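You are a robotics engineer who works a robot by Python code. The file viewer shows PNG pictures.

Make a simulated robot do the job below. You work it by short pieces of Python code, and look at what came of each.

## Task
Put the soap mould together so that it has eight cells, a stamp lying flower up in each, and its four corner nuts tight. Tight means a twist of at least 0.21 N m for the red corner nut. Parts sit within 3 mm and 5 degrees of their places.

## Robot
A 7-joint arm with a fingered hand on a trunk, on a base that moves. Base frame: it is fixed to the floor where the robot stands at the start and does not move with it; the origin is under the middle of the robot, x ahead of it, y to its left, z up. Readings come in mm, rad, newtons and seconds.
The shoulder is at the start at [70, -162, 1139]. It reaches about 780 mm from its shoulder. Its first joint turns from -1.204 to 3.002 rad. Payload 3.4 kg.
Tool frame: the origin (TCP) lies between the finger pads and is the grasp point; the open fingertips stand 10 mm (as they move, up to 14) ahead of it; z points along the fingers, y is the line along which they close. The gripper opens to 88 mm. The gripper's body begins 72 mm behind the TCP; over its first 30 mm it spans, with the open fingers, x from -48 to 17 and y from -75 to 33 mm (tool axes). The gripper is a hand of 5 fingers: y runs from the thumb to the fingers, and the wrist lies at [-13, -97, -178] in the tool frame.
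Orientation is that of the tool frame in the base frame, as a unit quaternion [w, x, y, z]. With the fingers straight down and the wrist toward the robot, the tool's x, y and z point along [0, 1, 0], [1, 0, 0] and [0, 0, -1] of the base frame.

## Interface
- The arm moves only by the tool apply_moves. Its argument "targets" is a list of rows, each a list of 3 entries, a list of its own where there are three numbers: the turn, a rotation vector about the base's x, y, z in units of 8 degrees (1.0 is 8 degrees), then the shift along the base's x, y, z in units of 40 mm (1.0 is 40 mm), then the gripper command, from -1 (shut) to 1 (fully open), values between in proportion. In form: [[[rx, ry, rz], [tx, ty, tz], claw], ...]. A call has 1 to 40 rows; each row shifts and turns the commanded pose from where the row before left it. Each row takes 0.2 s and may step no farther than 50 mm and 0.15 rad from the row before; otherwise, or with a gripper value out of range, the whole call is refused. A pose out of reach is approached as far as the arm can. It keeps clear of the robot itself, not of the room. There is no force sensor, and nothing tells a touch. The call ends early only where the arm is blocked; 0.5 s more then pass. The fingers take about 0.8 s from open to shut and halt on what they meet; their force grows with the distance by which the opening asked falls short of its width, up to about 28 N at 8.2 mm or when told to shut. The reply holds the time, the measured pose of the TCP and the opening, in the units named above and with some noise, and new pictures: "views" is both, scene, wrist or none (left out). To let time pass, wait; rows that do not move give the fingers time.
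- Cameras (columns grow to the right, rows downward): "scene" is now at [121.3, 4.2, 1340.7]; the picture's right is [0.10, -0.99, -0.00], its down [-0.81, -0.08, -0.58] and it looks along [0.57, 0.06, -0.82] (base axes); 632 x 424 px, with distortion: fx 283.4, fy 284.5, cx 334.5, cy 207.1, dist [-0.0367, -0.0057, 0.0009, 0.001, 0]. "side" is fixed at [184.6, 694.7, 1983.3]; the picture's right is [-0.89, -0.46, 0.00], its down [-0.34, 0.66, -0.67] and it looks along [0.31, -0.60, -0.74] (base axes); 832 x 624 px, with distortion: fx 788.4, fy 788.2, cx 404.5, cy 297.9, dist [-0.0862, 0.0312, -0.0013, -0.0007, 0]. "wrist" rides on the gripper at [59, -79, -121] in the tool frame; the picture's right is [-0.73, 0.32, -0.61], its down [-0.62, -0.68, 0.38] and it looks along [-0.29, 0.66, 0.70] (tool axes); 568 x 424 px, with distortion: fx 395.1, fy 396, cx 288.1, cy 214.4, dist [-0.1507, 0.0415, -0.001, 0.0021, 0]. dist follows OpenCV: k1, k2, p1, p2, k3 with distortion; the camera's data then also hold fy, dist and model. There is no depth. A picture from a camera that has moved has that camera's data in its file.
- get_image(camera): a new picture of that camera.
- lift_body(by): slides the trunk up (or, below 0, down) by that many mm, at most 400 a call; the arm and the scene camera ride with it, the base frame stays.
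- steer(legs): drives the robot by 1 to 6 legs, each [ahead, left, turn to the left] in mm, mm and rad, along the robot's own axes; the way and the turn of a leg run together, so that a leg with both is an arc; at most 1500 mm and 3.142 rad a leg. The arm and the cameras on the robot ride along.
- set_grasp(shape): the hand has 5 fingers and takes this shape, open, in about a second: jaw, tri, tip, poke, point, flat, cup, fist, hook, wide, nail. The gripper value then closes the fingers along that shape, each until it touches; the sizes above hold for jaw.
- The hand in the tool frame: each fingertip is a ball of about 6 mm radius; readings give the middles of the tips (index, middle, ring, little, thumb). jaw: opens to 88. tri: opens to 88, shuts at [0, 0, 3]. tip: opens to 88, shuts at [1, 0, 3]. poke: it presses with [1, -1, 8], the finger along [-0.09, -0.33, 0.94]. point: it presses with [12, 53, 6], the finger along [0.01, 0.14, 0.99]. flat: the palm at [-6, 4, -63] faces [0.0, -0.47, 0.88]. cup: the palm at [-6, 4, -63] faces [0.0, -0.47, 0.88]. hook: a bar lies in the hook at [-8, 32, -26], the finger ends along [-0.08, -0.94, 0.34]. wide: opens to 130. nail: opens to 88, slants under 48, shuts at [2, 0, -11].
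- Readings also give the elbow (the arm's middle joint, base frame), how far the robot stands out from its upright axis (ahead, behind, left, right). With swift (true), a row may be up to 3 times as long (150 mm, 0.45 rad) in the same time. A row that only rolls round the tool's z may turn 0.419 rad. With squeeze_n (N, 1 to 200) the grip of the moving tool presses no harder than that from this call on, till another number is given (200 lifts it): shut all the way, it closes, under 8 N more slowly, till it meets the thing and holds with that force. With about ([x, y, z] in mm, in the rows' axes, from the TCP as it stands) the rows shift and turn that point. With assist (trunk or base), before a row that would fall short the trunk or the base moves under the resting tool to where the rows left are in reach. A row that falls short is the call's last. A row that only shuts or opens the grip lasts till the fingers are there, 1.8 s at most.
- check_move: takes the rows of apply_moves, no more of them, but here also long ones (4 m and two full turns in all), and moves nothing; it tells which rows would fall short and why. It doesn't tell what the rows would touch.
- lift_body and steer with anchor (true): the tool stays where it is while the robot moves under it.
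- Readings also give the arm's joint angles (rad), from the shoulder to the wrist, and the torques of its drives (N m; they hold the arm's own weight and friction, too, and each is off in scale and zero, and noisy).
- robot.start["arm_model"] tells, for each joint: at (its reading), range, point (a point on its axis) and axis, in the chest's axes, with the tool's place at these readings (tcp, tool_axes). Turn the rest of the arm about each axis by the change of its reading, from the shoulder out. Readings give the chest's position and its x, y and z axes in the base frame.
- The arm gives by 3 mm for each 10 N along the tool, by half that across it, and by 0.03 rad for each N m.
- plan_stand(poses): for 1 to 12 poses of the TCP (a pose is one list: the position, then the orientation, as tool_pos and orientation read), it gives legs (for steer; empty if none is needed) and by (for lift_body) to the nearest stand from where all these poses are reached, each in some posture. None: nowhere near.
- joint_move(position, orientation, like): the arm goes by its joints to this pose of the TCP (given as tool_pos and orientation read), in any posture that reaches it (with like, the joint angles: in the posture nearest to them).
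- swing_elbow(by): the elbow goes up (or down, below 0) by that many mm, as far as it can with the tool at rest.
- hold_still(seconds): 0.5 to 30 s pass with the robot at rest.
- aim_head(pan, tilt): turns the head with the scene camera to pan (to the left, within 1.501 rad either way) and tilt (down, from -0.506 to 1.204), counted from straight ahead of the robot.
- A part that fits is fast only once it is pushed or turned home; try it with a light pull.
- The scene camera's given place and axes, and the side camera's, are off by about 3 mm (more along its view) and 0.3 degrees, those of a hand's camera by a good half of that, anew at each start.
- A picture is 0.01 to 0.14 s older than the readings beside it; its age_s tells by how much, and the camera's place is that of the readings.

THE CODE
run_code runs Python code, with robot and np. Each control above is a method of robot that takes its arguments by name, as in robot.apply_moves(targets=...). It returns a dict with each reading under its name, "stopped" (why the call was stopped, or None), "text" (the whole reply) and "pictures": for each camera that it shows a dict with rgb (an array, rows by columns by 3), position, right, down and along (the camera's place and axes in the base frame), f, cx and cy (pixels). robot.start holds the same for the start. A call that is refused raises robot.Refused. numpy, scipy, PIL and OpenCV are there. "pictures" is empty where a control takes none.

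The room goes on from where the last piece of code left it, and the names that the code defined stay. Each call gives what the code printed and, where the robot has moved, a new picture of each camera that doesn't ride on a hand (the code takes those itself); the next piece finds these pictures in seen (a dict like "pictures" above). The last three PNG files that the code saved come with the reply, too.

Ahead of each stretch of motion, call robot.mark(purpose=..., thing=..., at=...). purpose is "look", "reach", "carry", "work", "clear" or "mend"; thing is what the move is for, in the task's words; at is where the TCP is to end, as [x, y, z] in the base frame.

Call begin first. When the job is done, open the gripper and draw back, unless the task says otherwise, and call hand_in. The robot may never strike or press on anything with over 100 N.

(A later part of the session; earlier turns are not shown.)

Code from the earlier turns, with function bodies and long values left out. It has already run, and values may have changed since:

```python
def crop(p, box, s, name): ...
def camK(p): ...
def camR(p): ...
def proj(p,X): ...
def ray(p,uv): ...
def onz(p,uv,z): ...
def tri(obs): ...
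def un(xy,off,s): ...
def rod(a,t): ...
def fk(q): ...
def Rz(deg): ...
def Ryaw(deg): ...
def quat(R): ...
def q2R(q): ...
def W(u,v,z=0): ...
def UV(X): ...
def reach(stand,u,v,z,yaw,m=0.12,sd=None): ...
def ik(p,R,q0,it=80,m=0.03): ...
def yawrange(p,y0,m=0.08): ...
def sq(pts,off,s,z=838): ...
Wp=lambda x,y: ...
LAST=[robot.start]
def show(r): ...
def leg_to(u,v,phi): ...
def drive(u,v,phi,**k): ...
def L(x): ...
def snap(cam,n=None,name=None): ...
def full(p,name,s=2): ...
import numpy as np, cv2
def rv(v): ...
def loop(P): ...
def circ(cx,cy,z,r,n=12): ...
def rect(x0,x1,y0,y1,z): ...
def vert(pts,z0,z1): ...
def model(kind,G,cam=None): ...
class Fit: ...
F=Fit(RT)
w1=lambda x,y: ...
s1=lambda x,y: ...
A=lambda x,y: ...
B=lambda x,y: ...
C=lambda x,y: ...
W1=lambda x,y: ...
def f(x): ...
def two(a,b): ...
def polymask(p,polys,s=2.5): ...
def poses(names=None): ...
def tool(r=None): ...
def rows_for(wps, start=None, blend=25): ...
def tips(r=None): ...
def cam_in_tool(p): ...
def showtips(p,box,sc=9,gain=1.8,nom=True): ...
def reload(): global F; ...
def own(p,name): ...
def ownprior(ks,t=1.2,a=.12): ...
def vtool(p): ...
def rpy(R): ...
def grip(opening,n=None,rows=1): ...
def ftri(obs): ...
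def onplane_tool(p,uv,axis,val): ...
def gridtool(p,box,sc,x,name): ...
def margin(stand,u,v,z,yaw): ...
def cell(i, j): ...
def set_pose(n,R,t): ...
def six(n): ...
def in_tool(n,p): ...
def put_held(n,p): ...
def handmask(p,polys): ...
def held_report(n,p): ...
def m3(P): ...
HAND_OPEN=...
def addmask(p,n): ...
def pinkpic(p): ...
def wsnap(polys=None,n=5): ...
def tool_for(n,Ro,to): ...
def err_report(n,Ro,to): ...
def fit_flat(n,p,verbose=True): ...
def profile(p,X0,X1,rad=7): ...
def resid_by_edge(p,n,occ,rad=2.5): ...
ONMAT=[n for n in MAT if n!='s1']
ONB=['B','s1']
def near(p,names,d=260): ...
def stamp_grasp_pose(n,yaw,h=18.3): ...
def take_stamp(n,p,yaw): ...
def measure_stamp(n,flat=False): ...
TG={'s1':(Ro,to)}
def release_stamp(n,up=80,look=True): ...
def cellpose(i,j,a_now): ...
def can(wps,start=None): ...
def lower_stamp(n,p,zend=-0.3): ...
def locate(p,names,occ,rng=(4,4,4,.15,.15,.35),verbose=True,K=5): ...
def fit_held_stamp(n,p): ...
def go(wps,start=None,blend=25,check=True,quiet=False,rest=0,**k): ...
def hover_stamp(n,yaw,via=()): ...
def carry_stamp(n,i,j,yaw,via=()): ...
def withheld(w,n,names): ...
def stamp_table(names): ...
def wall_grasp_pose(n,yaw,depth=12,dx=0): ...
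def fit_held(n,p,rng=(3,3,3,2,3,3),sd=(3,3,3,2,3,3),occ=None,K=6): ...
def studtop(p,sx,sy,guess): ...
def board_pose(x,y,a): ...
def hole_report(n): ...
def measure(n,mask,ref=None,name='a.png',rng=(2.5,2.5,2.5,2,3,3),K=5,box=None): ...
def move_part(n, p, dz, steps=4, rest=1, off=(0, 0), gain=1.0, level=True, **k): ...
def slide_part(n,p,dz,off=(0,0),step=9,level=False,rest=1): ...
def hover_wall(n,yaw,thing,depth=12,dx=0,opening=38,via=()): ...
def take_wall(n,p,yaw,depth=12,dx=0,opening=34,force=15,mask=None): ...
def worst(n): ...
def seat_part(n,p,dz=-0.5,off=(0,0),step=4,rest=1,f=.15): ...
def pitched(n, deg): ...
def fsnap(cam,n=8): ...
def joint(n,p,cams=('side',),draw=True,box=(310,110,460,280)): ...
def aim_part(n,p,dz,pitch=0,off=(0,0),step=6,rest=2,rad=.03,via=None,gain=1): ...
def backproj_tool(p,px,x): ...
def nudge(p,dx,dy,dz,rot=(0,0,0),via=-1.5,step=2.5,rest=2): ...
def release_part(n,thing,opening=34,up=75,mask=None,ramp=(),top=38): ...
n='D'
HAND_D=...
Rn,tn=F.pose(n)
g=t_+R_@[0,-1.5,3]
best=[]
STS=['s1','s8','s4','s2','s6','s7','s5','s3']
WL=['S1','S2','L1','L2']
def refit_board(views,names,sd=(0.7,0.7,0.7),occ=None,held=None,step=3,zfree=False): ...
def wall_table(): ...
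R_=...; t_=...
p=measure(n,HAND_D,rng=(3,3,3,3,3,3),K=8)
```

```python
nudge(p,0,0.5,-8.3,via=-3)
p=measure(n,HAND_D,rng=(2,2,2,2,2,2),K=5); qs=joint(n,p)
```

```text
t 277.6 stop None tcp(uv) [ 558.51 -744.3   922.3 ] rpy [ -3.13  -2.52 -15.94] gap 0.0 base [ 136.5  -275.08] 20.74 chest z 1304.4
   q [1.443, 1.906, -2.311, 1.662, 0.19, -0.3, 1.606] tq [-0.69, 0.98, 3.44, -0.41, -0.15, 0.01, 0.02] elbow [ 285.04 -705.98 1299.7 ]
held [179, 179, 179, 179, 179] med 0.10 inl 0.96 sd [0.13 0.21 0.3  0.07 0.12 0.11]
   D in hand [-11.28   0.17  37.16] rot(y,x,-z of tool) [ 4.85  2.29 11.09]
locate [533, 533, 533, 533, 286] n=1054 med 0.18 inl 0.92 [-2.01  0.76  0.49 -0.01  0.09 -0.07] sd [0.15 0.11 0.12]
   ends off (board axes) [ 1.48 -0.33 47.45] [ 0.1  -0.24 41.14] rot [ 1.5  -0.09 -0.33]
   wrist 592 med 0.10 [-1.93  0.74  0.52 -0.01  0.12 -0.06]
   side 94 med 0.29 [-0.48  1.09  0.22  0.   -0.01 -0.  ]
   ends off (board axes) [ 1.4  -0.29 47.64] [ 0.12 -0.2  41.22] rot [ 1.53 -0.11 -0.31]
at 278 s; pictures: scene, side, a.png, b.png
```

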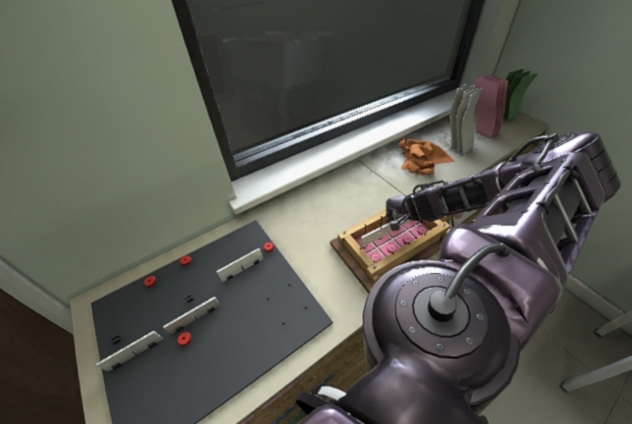

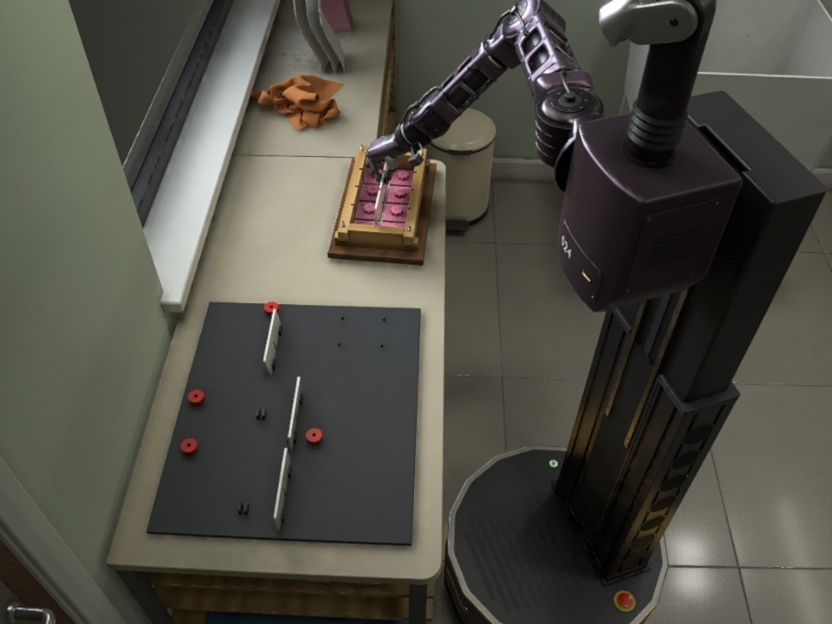

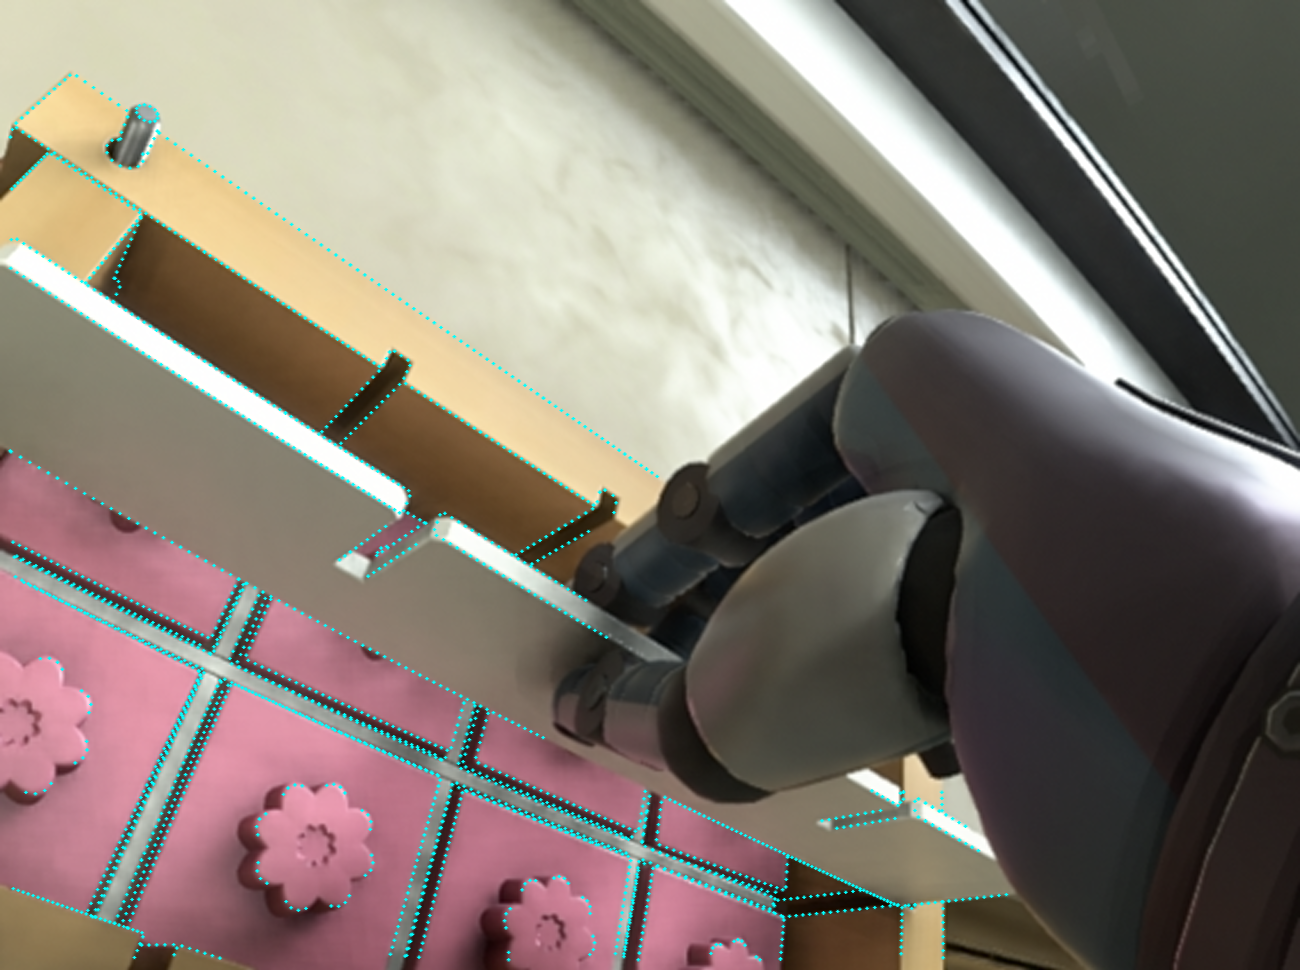

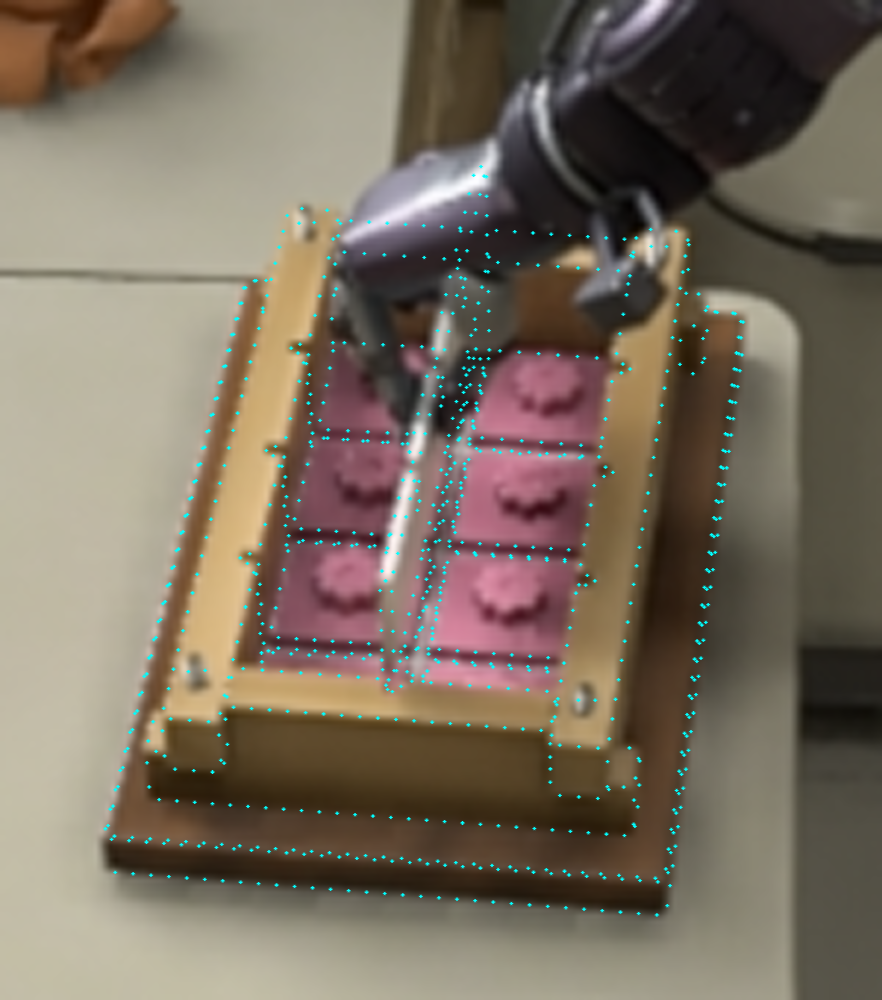

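```python
nudge(p,-0.75,0.1,-6.5,rot=(0,0,0.25),via=-0.5,step=2)
p=measure(n,HAND_D,rng=(2,2,2,2,2,2),K=5); qs=joint(n,p)
```

```text
t 279.1 stop None tcp(uv) [ 559.26 -743.88  914.9 ] rpy [ -3.13  -2.52 -15.94] gap 0.0 base [ 136.5  -275.08] 20.74 chest z 1304.4
   q [1.497, 1.899, -2.37, 1.644, 0.161, -0.298, 1.627] tq [-0.68, 0.77, 3.28, -0.22, -0.17, 0.0, 0.02] elbow [ 284.61 -705.01 1289.  ]
held [175, 175, 175, 175, 175] med 0.10 inl 0.93 sd [0.13 0.21 0.3  0.07 0.12 0.12]
   D in hand [-11.27   0.19  37.05] rot(y,x,-z of tool) [ 4.82  2.67 11.12]
locate [548, 548, 548, 547, 334] n=1094 med 0.20 inl 0.89 [-0.66  2.07  0.98  0.01  0.09 -0.01] sd [0.13 0.1  0.11]
   ends off (board axes) [ 1.13 -0.36 40.4 ] [-0.03 -0.27 34.09] rot [ 1.5   0.34 -0.27]
   wrist 590 med 0.10 [-0.59  2.    1.06  0.03  0.13  0.  ]
   side 95 med 0.25 [-0.48  1.05  0.18  0.   -0.01 -0.  ]
   ends off (board axes) [ 1.32 -0.49 40.05] [-0.01 -0.4  33.99] rot [ 1.44  0.45 -0.31]
at 279 s; pictures: scene, side, a.png, b.png
```

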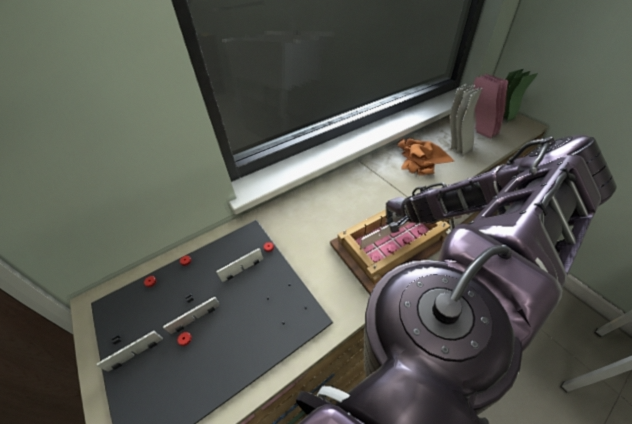

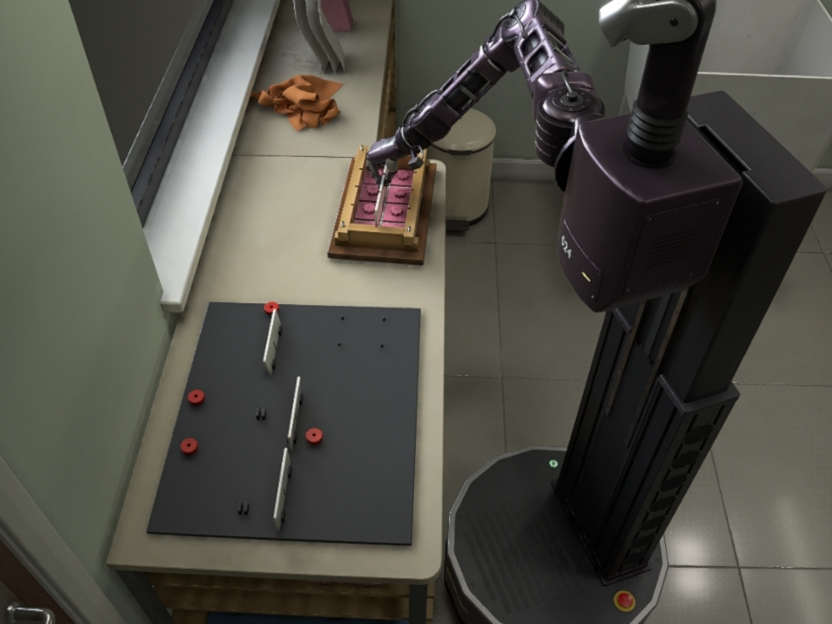

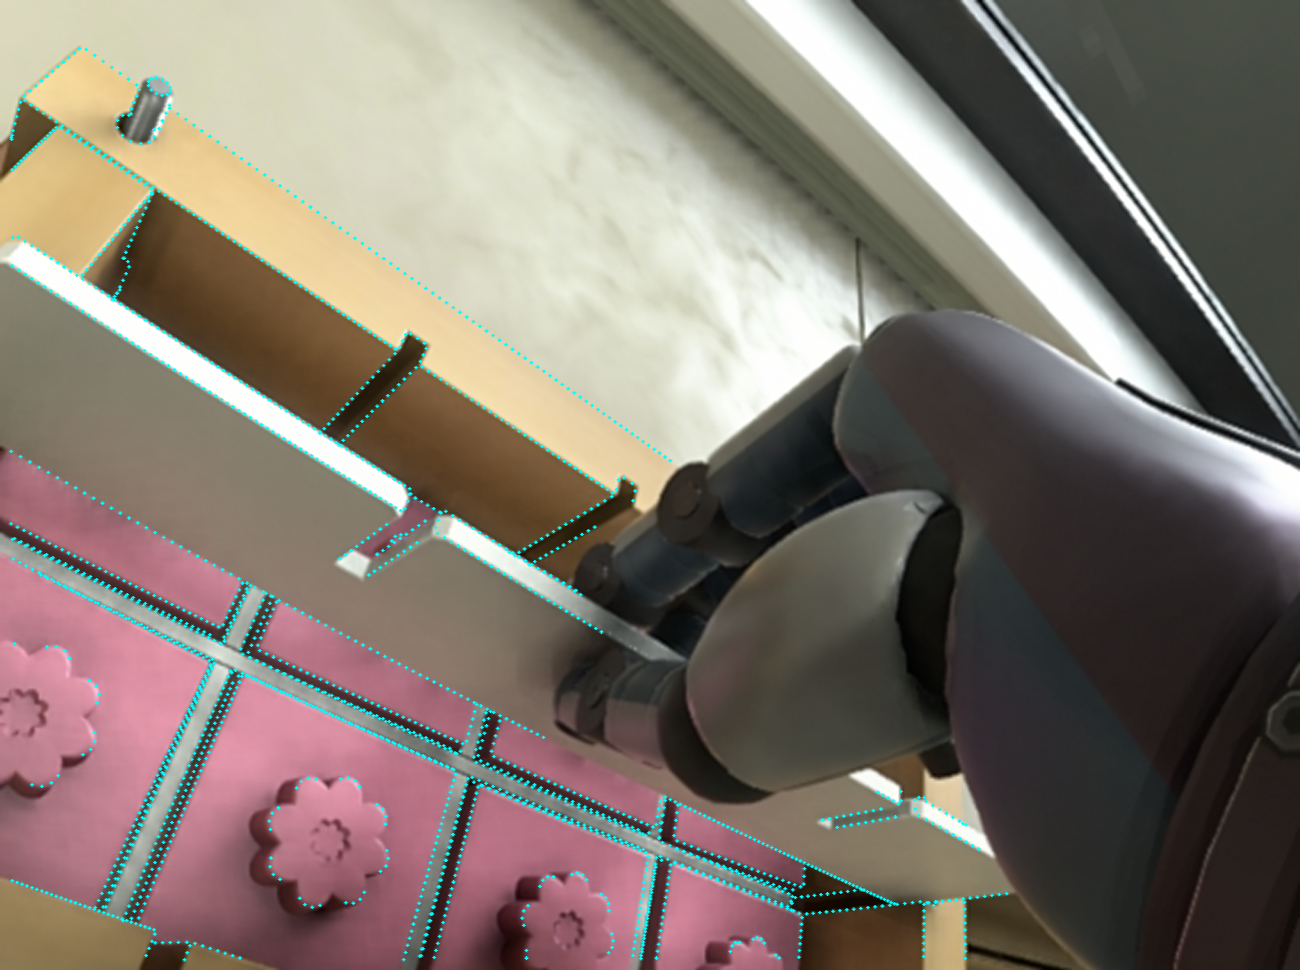

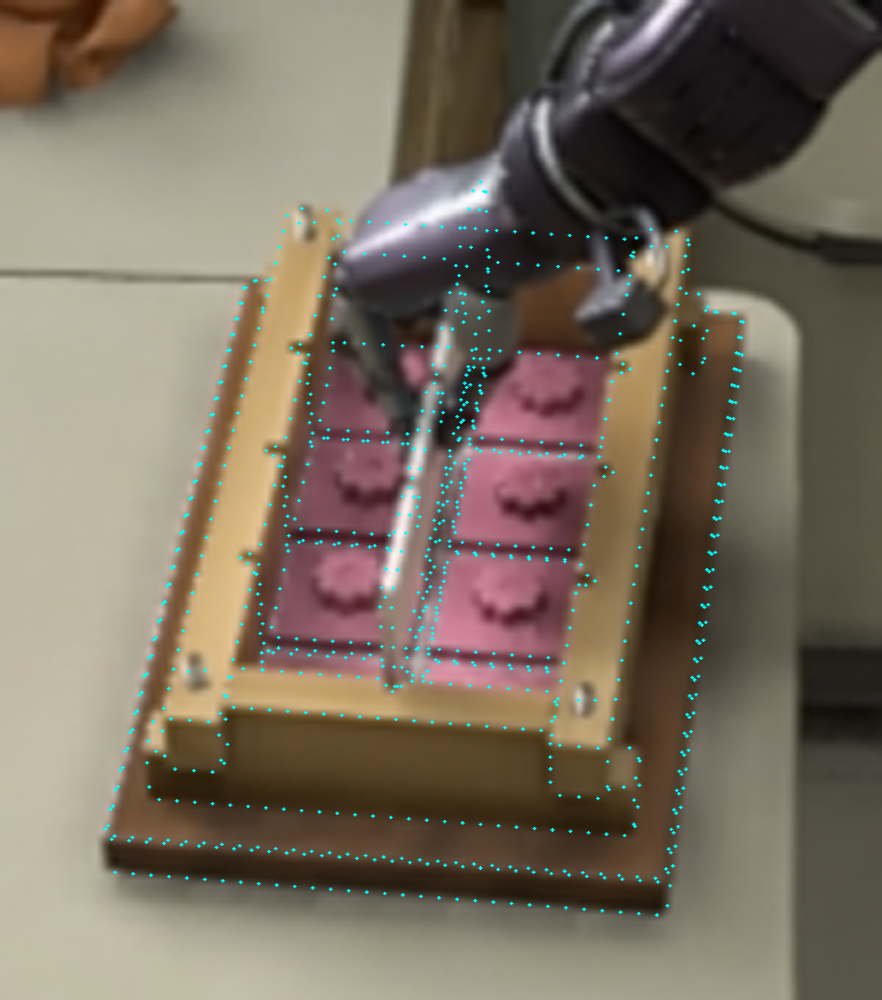

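```python
aim_part(n,p,8,0,off=(0.1,0),step=6,via=-6)
p=measure(n,HAND_D,rng=(2,2,2,2,2,2),K=5); qs=joint(n,p)
```

```text
step [ -0.92   1.37 -29.37] [-1.44 -0.45  0.31]
t 281.1 stop None tcp(uv) [ 557.21 -742.37  884.8 ] rpy [ -4.6   -3.43 -15.38] gap 0.0 base [ 136.5  -275.08] 20.74 chest z 1307.5
   q [1.511, 1.765, -2.573, 1.573, -0.351, -0.354, 2.243] tq [0.3, 0.11, 2.63, -0.37, -0.28, -0.25, 0.06] elbow [ 323.72 -700.03 1287.2 ]
held [167, 166, 166, 166, 166] med 0.13 inl 0.84 sd [0.09 0.13 0.17 0.05 0.11 0.08]
   D in hand [-11.15  -0.45  36.98] rot(y,x,-z of tool) [ 5.06  3.39 10.95]
locate [464, 464, 464, 464, 416] n=1026 med 0.26 inl 0.87 [0.14 1.04 1.19 0.06 0.09 0.05] sd [0.07 0.08 0.09]
   ends off (board axes) [-0.06  0.87  8.13] [-0.17  0.87  6.77] rot [ 0.33  0.46 -0.02]
   wrist 543 med 0.11 [0.12 0.99 1.2  0.07 0.08 0.06]
   side 77 med 0.28 [-0.42  0.71 -0.18  0.   -0.    0.  ]
   ends off (board axes) [-0.02  0.87  7.98] [-0.35  0.88  6.92] rot [ 0.25  0.58 -0.08]
at 281 s; pictures: scene, side, a.png, b.png
```

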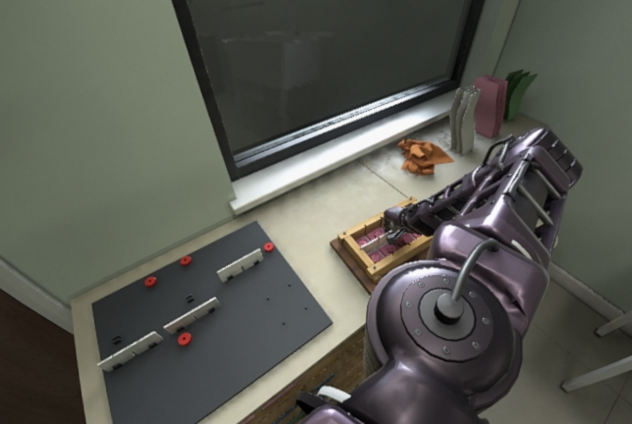

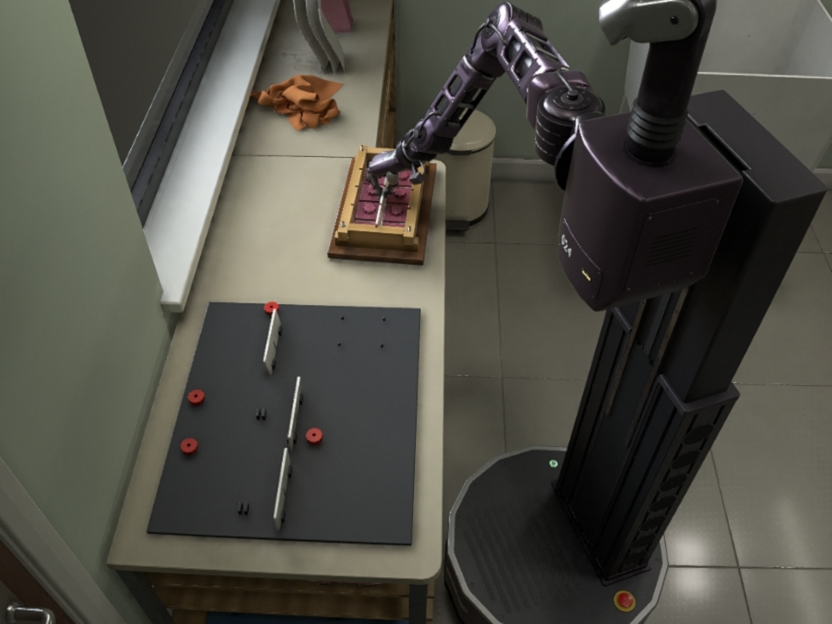

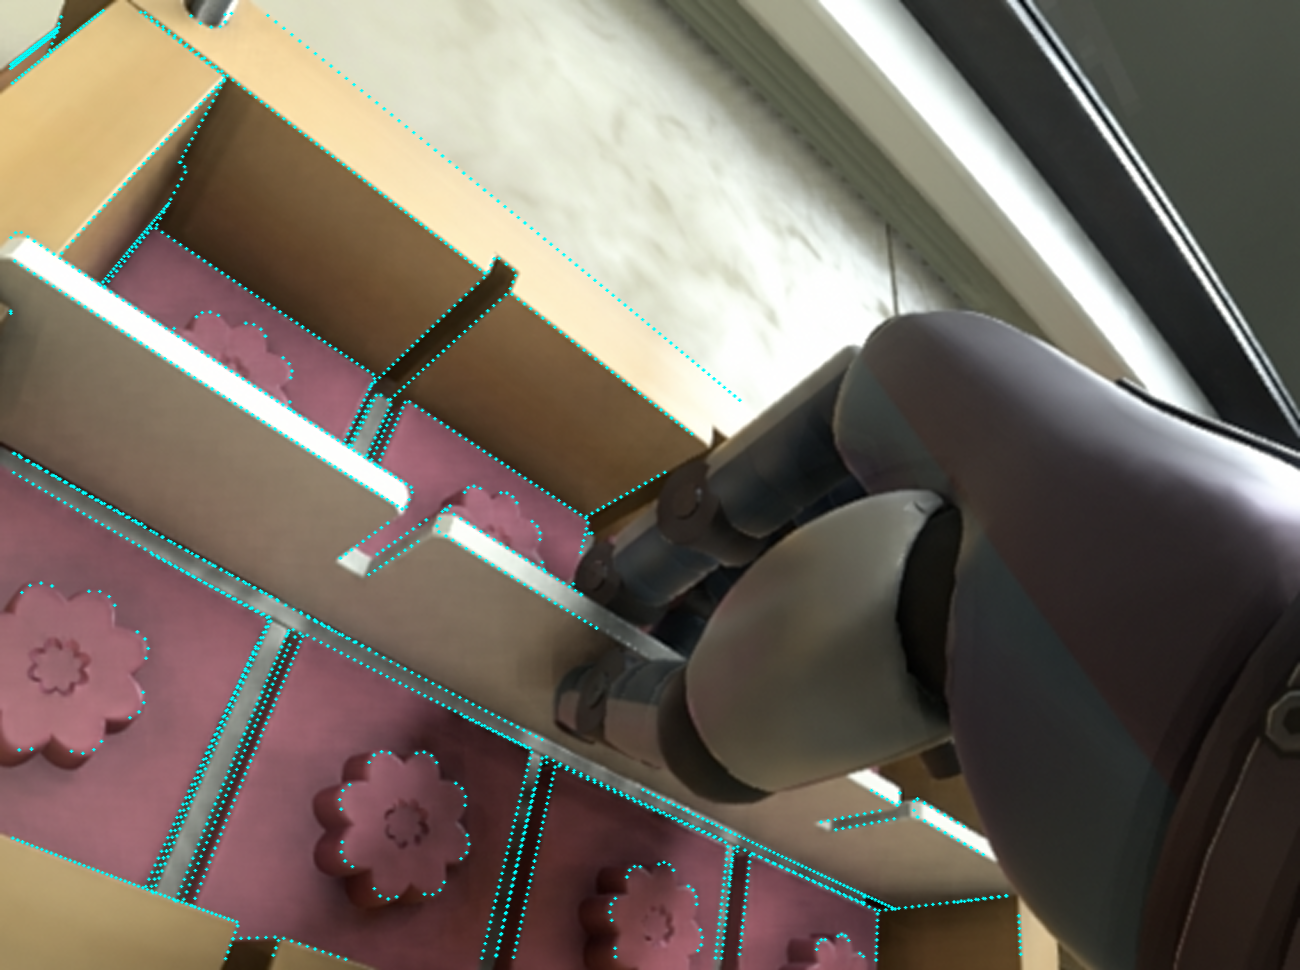

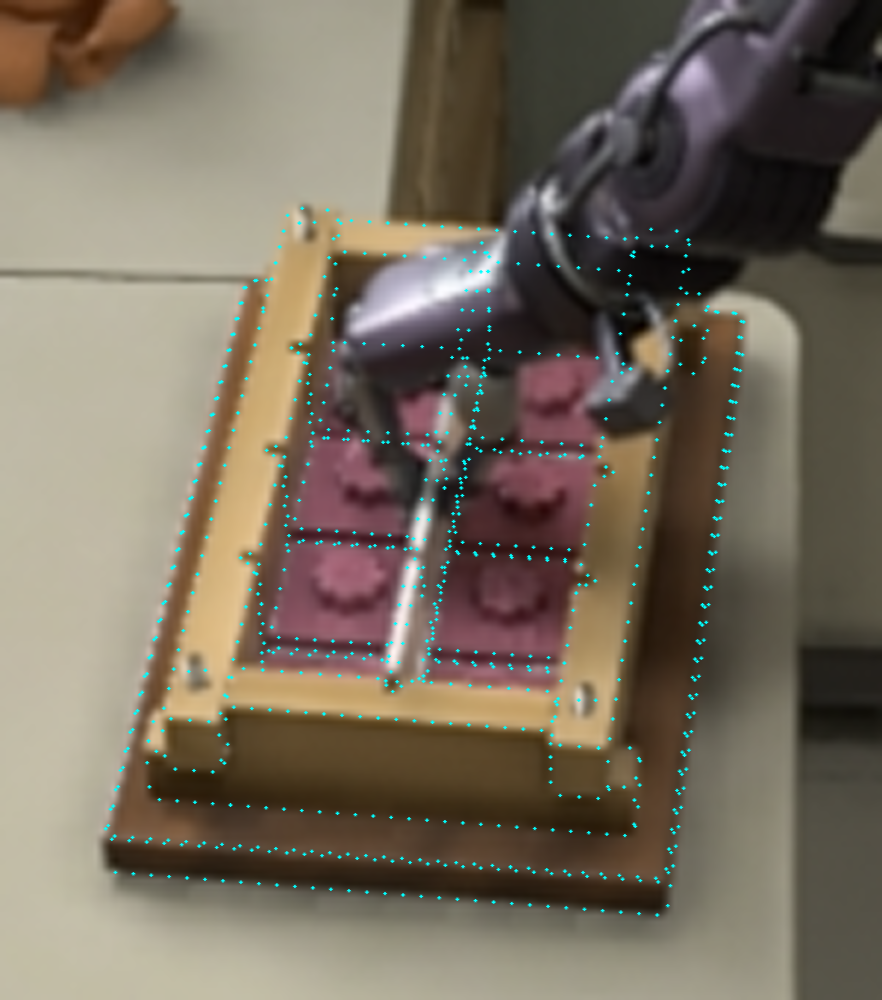

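```python
nudge(p,0,-0.7,-7.8,via=-2,step=3)
p=measure(n,HAND_D,rng=(2,2,2,2,2,2),K=5); qs=joint(n,p)
```

```text
t 282.3 stop None tcp(uv) [ 557.01 -743.49  879.6 ] rpy [ -4.52  -3.36 -15.39] gap 0.0 base [ 136.5  -275.08] 20.74 chest z 1307.5
   q [1.442, 1.714, -2.574, 1.553, -0.469, -0.379, 2.423] tq [0.52, 0.9, 2.43, -1.03, -0.01, -0.26, 0.0] elbow [ 337.65 -698.82 1288.6 ]
held [163, 163, 163, 163, 163] med 0.14 inl 0.80 sd [0.09 0.11 0.15 0.05 0.11 0.08]
   D in hand [-10.78  -0.43  36.51] rot(y,x,-z of tool) [ 5.42  3.01 11.1 ]
locate [436, 435, 435, 435, 203] n=995 med 0.30 inl 0.85 [-0.65  2.37  0.88  0.09  0.12  0.01] sd [0.07 0.08 0.09]
   ends off (board axes) [-0.89  1.    2.92] [-0.15  1.02  0.26] rot [0.63 0.06 0.18]
   wrist 466 med 0.11 [-0.67  2.38  0.85  0.07  0.12  0.03]
   side 76 med 0.28 [-0.36  0.61 -0.34  0.01 -0.    0.  ]
   ends off (board axes) [0.16 0.3  1.05] [-0.53  0.3   0.66] rot [ 0.09  0.32 -0.17]
at 282 s; pictures: scene, side, a.png, b.png
```

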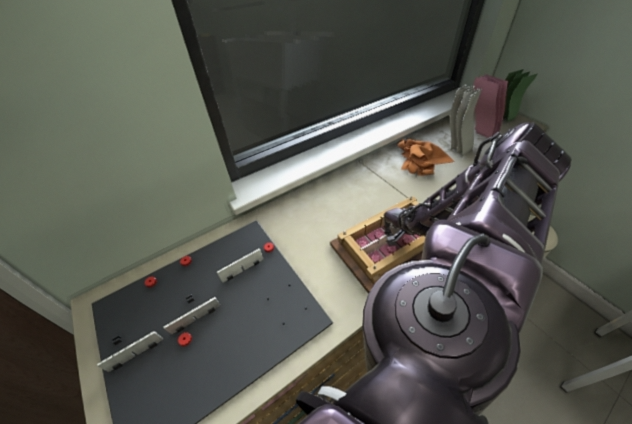

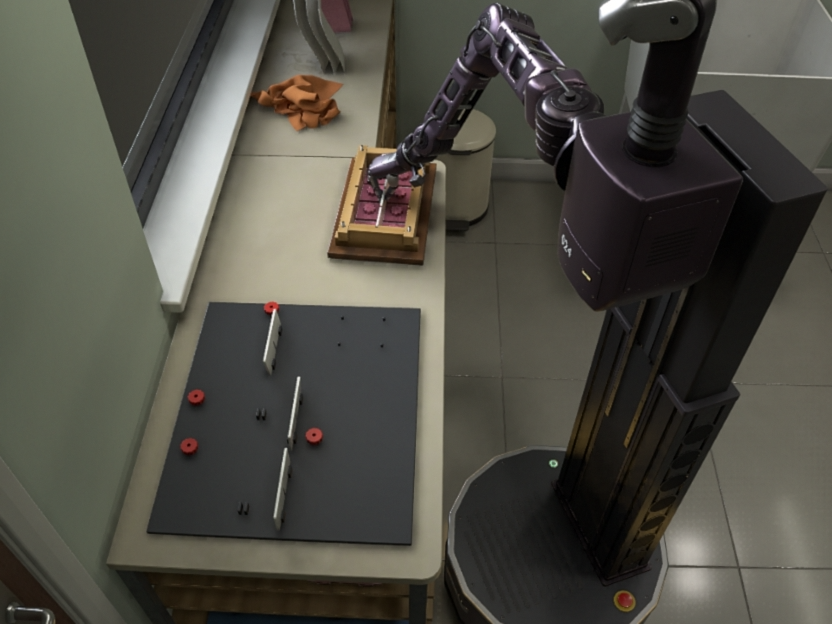

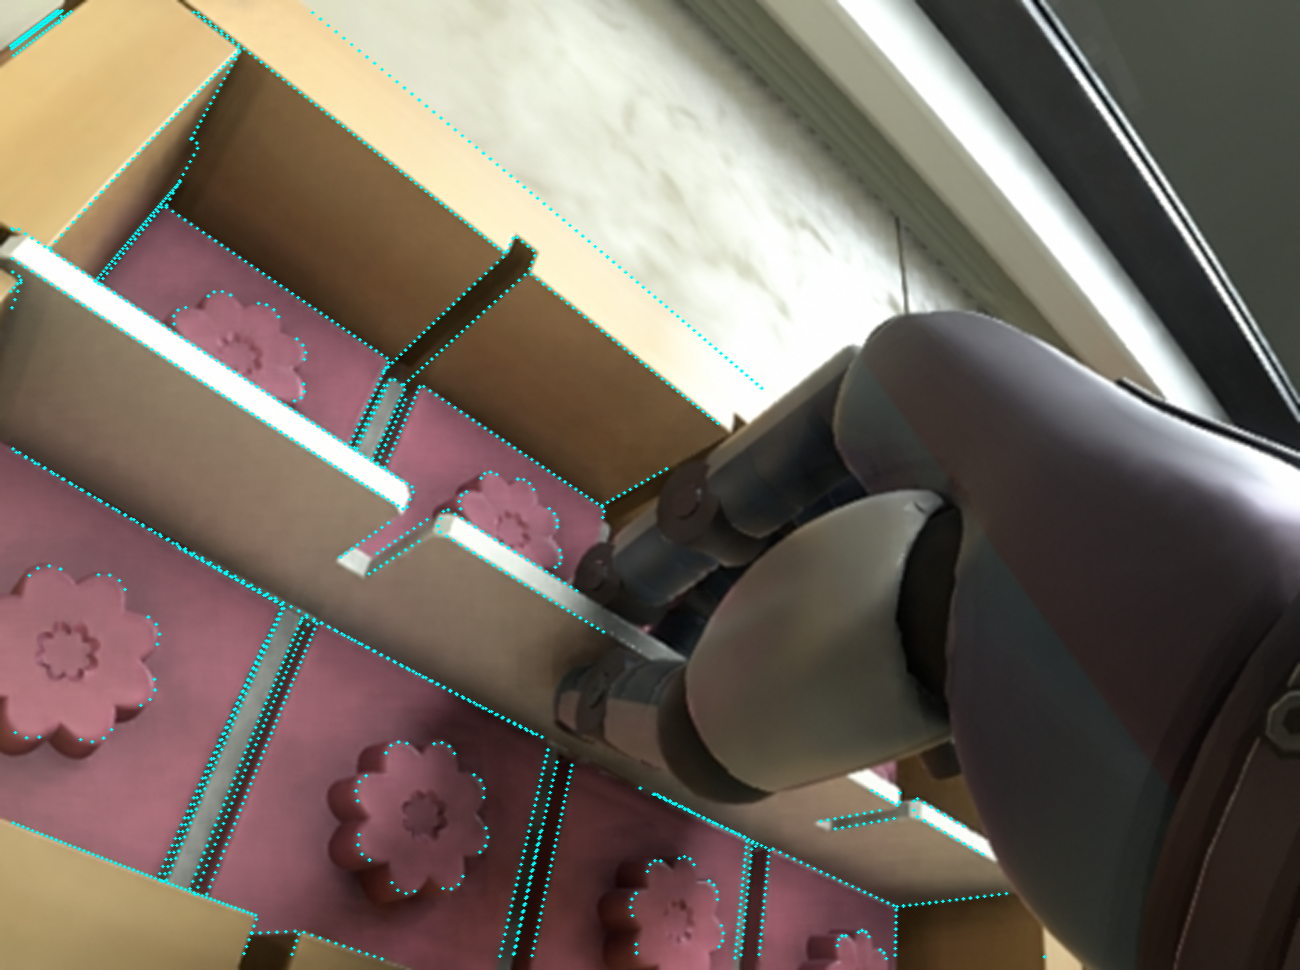

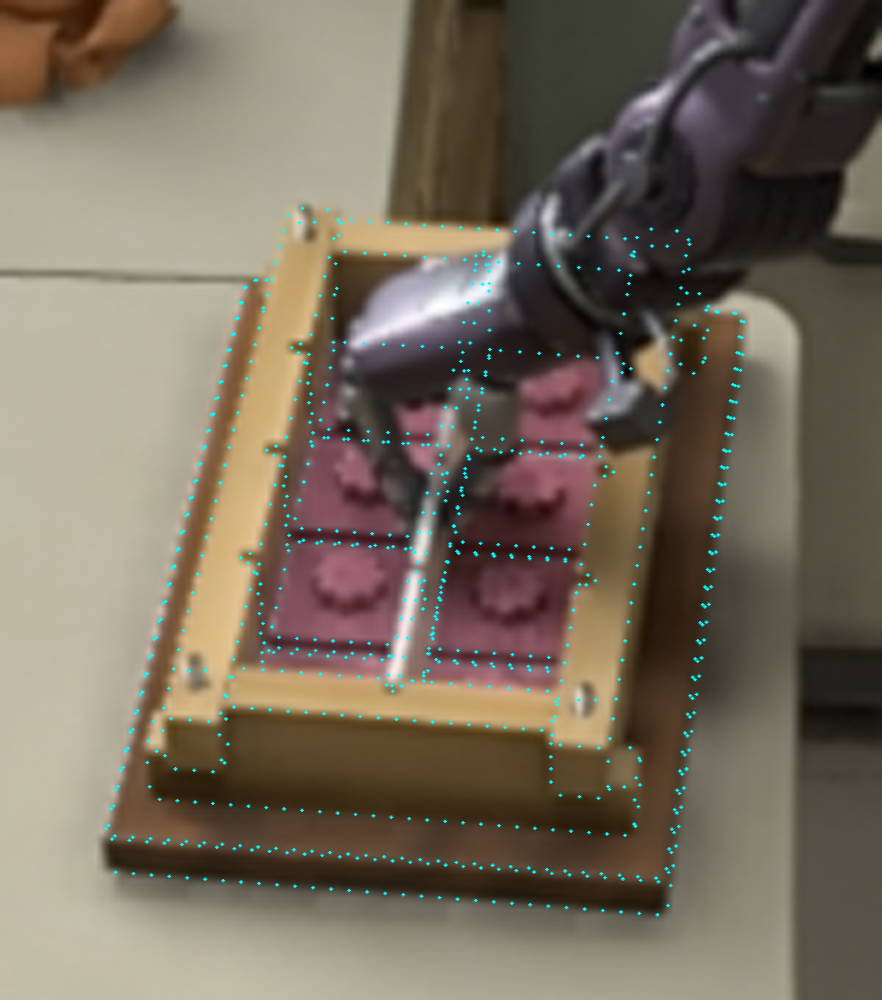

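```python
p=release_part('D','long divider',opening=20,up=70,ramp=(8,),top=22,mask=HAND_OPEN+HAND_D)
show(LAST[0]);
refit_board([p],STS+WL,zfree=True); stamp_table(STS); wall_table(); hole_report('D')
F.draw(p,ONB,'b.png',occ=ONB,gain=1.15);
```

```text
locate [550, 550, 550, 550, 461] n=994 med 0.19 inl 0.92 [-1.22  1.81  0.69  0.01  0.07  0.1 ] sd [0.15 0.13 0.13]
   ends off (board axes) [-0.68  0.13 -0.94] [-0.58  0.14  1.07] rot [-0.48  0.17  0.02]
t 285.5 stop None tcp(uv) [ 557.9  -743.47  949.3 ] rpy [ -4.61  -3.43 -15.29] gap 21.0 base [ 136.5  -275.08] 20.74 chest z 1307.5
   q [1.023, 1.895, -1.993, 1.749, -0.04, -0.33, 1.934] tq [-0.02, 4.2, 3.06, -0.93, -0.11, -0.07, 0.04] elbow [ 298.06 -702.69 1335.2 ]
   wrist 1506 med|r| 0.13 inl 0.95
s1 [ 29.77 -89.73] rot 1.6 x 2.4 57.1 y -117.1 -62.4
s8 [ 30.23 -30.96] rot 0.0 x 3.6 56.9 y -57.6 -4.3
s4 [29.74 29.25] rot 0.3 x 3.0 56.5 y 2.5 56.0
s2 [29.82 90.76] rot 0.3 x 3.1 56.6 y 64.0 117.5
s6 [-29.76 -90.74] rot -0.3 x -56.5 -3.0 y -117.5 -64.0
s7 [-30.3  -29.92] rot 0.2 x -57.0 -3.6 y -56.6 -3.2
s5 [-29.69  29.71] rot -0.2 x -56.4 -3.0 y 3.0 56.4
s3 [-29.97  90.07] rot -1.0 x -57.0 -2.9 y 63.0 117.1
S1   ends off (board axes) [-0.66 -1.21  0.21] [-0.66 -1.19  0.21] rot [ 0.    0.   -0.01]
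S2   ends off (board axes) [-0.06  0.64 -0.03] [-0.06  0.74 -0.03] rot [0.   0.   0.04]
L1   ends off (board axes) [-0.46  0.68  0.05] [-0.28  0.68  0.05] rot [0.   0.   0.04]
L2   ends off (board axes) [ 0.45 -0.81  0.06] [ 0.7  -0.81  0.06] rot [ 0.    0.   -0.05]
   ends off (board axes) [-0.68  0.13 -0.94] [-0.58  0.14  1.07] rot [-0.48  0.17  0.02]
at 285 s; pictures: scene, side, b.png
```

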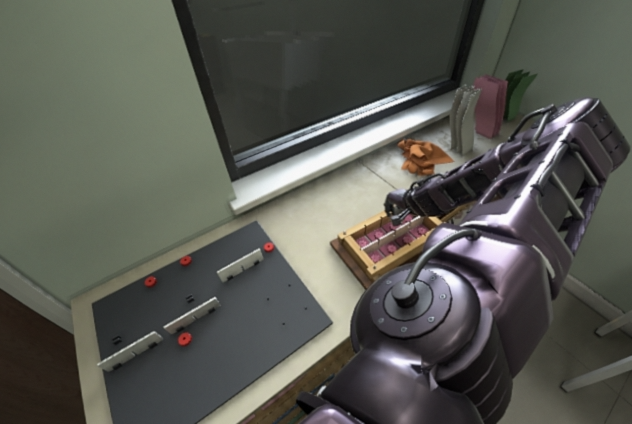

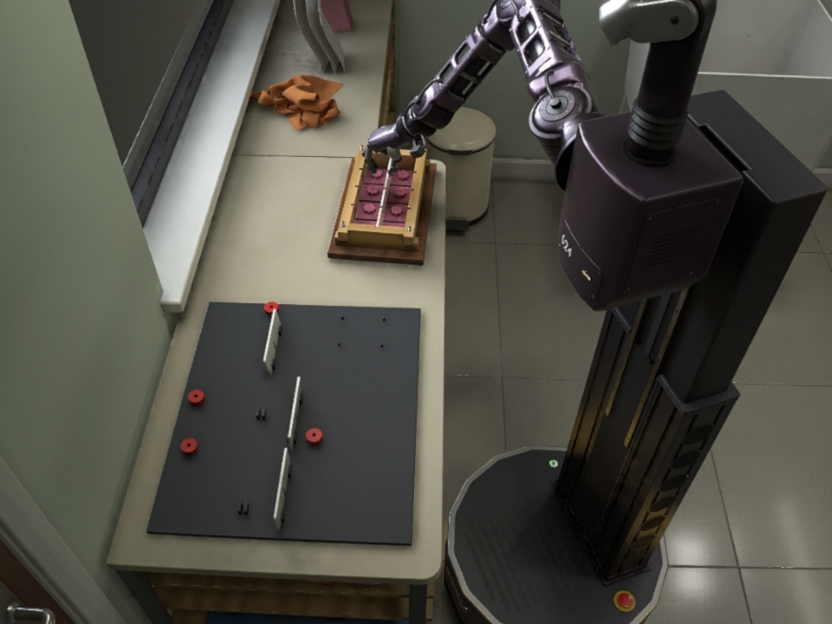

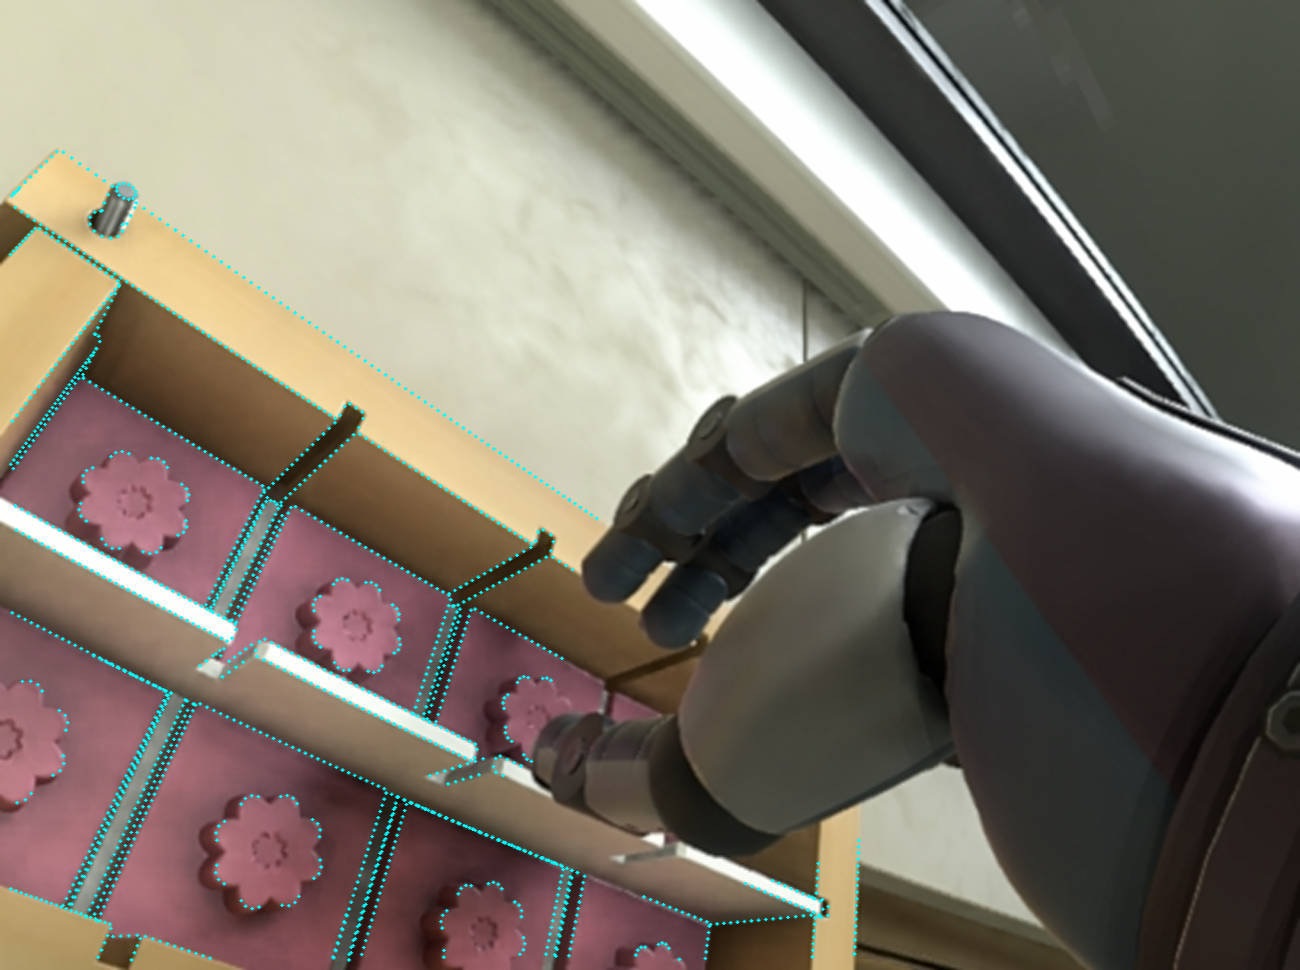

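```python
n='D'; R_,t_=F.pose(n); set_pose(n,Rz(F.G['D.a']),t_); ks=['D.u','D.v','D.z','D.a','D.rx']
F.solve([(p,['D'],ONB)],ks,rads=(2,1.3),prior={'D.rx':(0,.7)},step=2); hole_report('D')
n='C3'
t,R=wall_grasp_pose(n,0,10,27); print(t)
print(can([(t+[0,0,90],R,22),(t+[0,0,40],R,22,25),(t,R,22,12)]))
p=hover_wall(n,0,'cross divider',depth=10,dx=27,opening=22)
print(vtool(p)[0]-t)
```

```text
wrist 393 med|r| 0.08 inl 0.93
   ends off (board axes) [-1.09  0.43  0.27] [-0.17  0.43  0.27] rot [0.   0.05 0.22]
[ 741.86 -383.46  861.97]
every row is in reach
t 289.4 stop None tcp(uv) [ 742.13 -384.85  901.4 ] rpy [ 0.06 -0.1  -0.35] gap 21.0 base [ 136.5  -275.08] 20.74 chest z 1308.3
   q [0.958, 1.002, -1.494, 1.559, 0.511, -0.874, 1.384] tq [9.06, 3.33, 3.93, 1.51, -0.44, 0.13, 0.03] elbow [ 491.47 -573.87 1201.1 ]
locate [84, 84, 82] n=231 med 0.18 inl 0.94 [ 0.98  0.52 -1.59 -0.05  0.04  0.16] sd [0.13 0.31 0.21]
C3 refit [-0.03  0.02  0.  ] 89.73497395885896
[ 1.62 -0.69 39.13]
at 289 s; pictures: scene, side, c.png
```

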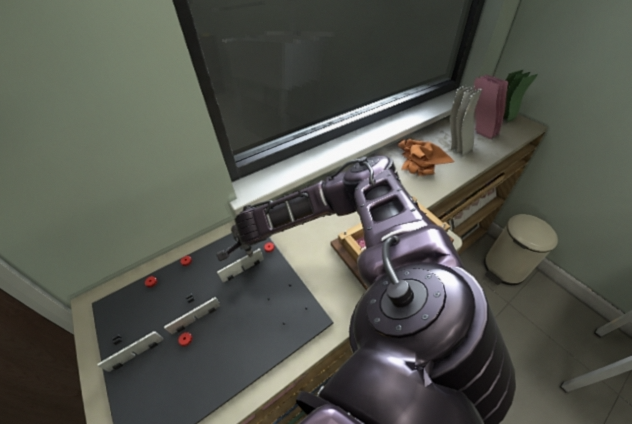

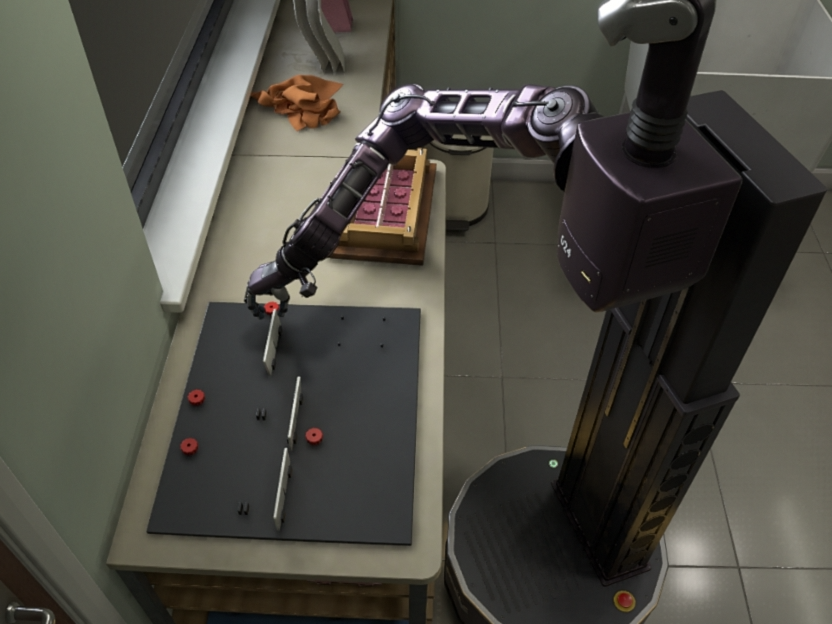

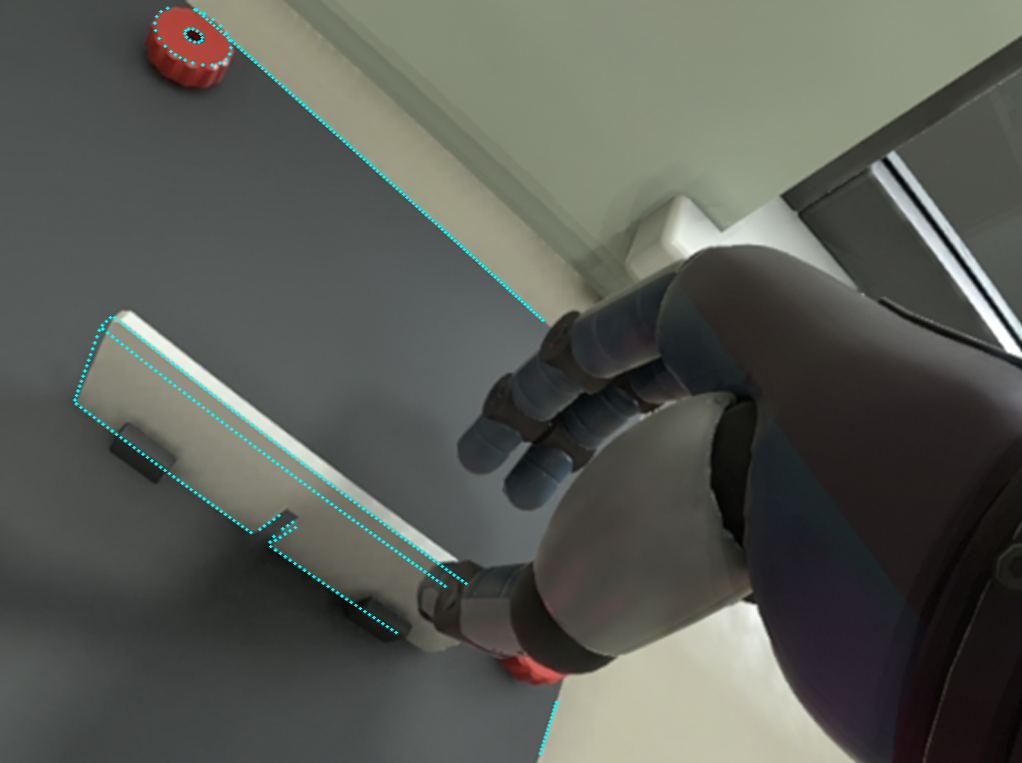

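```python
nm=near(p,ONMAT,400); print(nm)
locate(p,[x for x in nm if x!=n],nm,K=3)
k6=six(n); out=F.multi(p,[n],nm,k6,(2,2,1,2,10,1),{k:(F.G[k],s) for k,s in zip(k6,(2,2,.5,2,10,.5))},K=8,step=2); print([round(o[0]) for o in out]); poses([n])
F.draw(p,nm,'c.png',occ=nm,gain=1.3,sc=1.8);
```

```text
['C1', 'C2', 'C3', 'n1', 'n2', 'n3', 'n4', 'mat']
locate [45, 45, 44] n=117 med 0.04 inl 0.96 [-0.16  0.87 -1.06 -0.02 -0.01  0.03] sd [0.55 0.5  0.27]
[171, 171, 171, 171, 171, 171, 171, 110]
C3 [ 739.83 -356.58    0.3    89.6     5.57    0.2 ]
at 289 s; pictures: c.png
```

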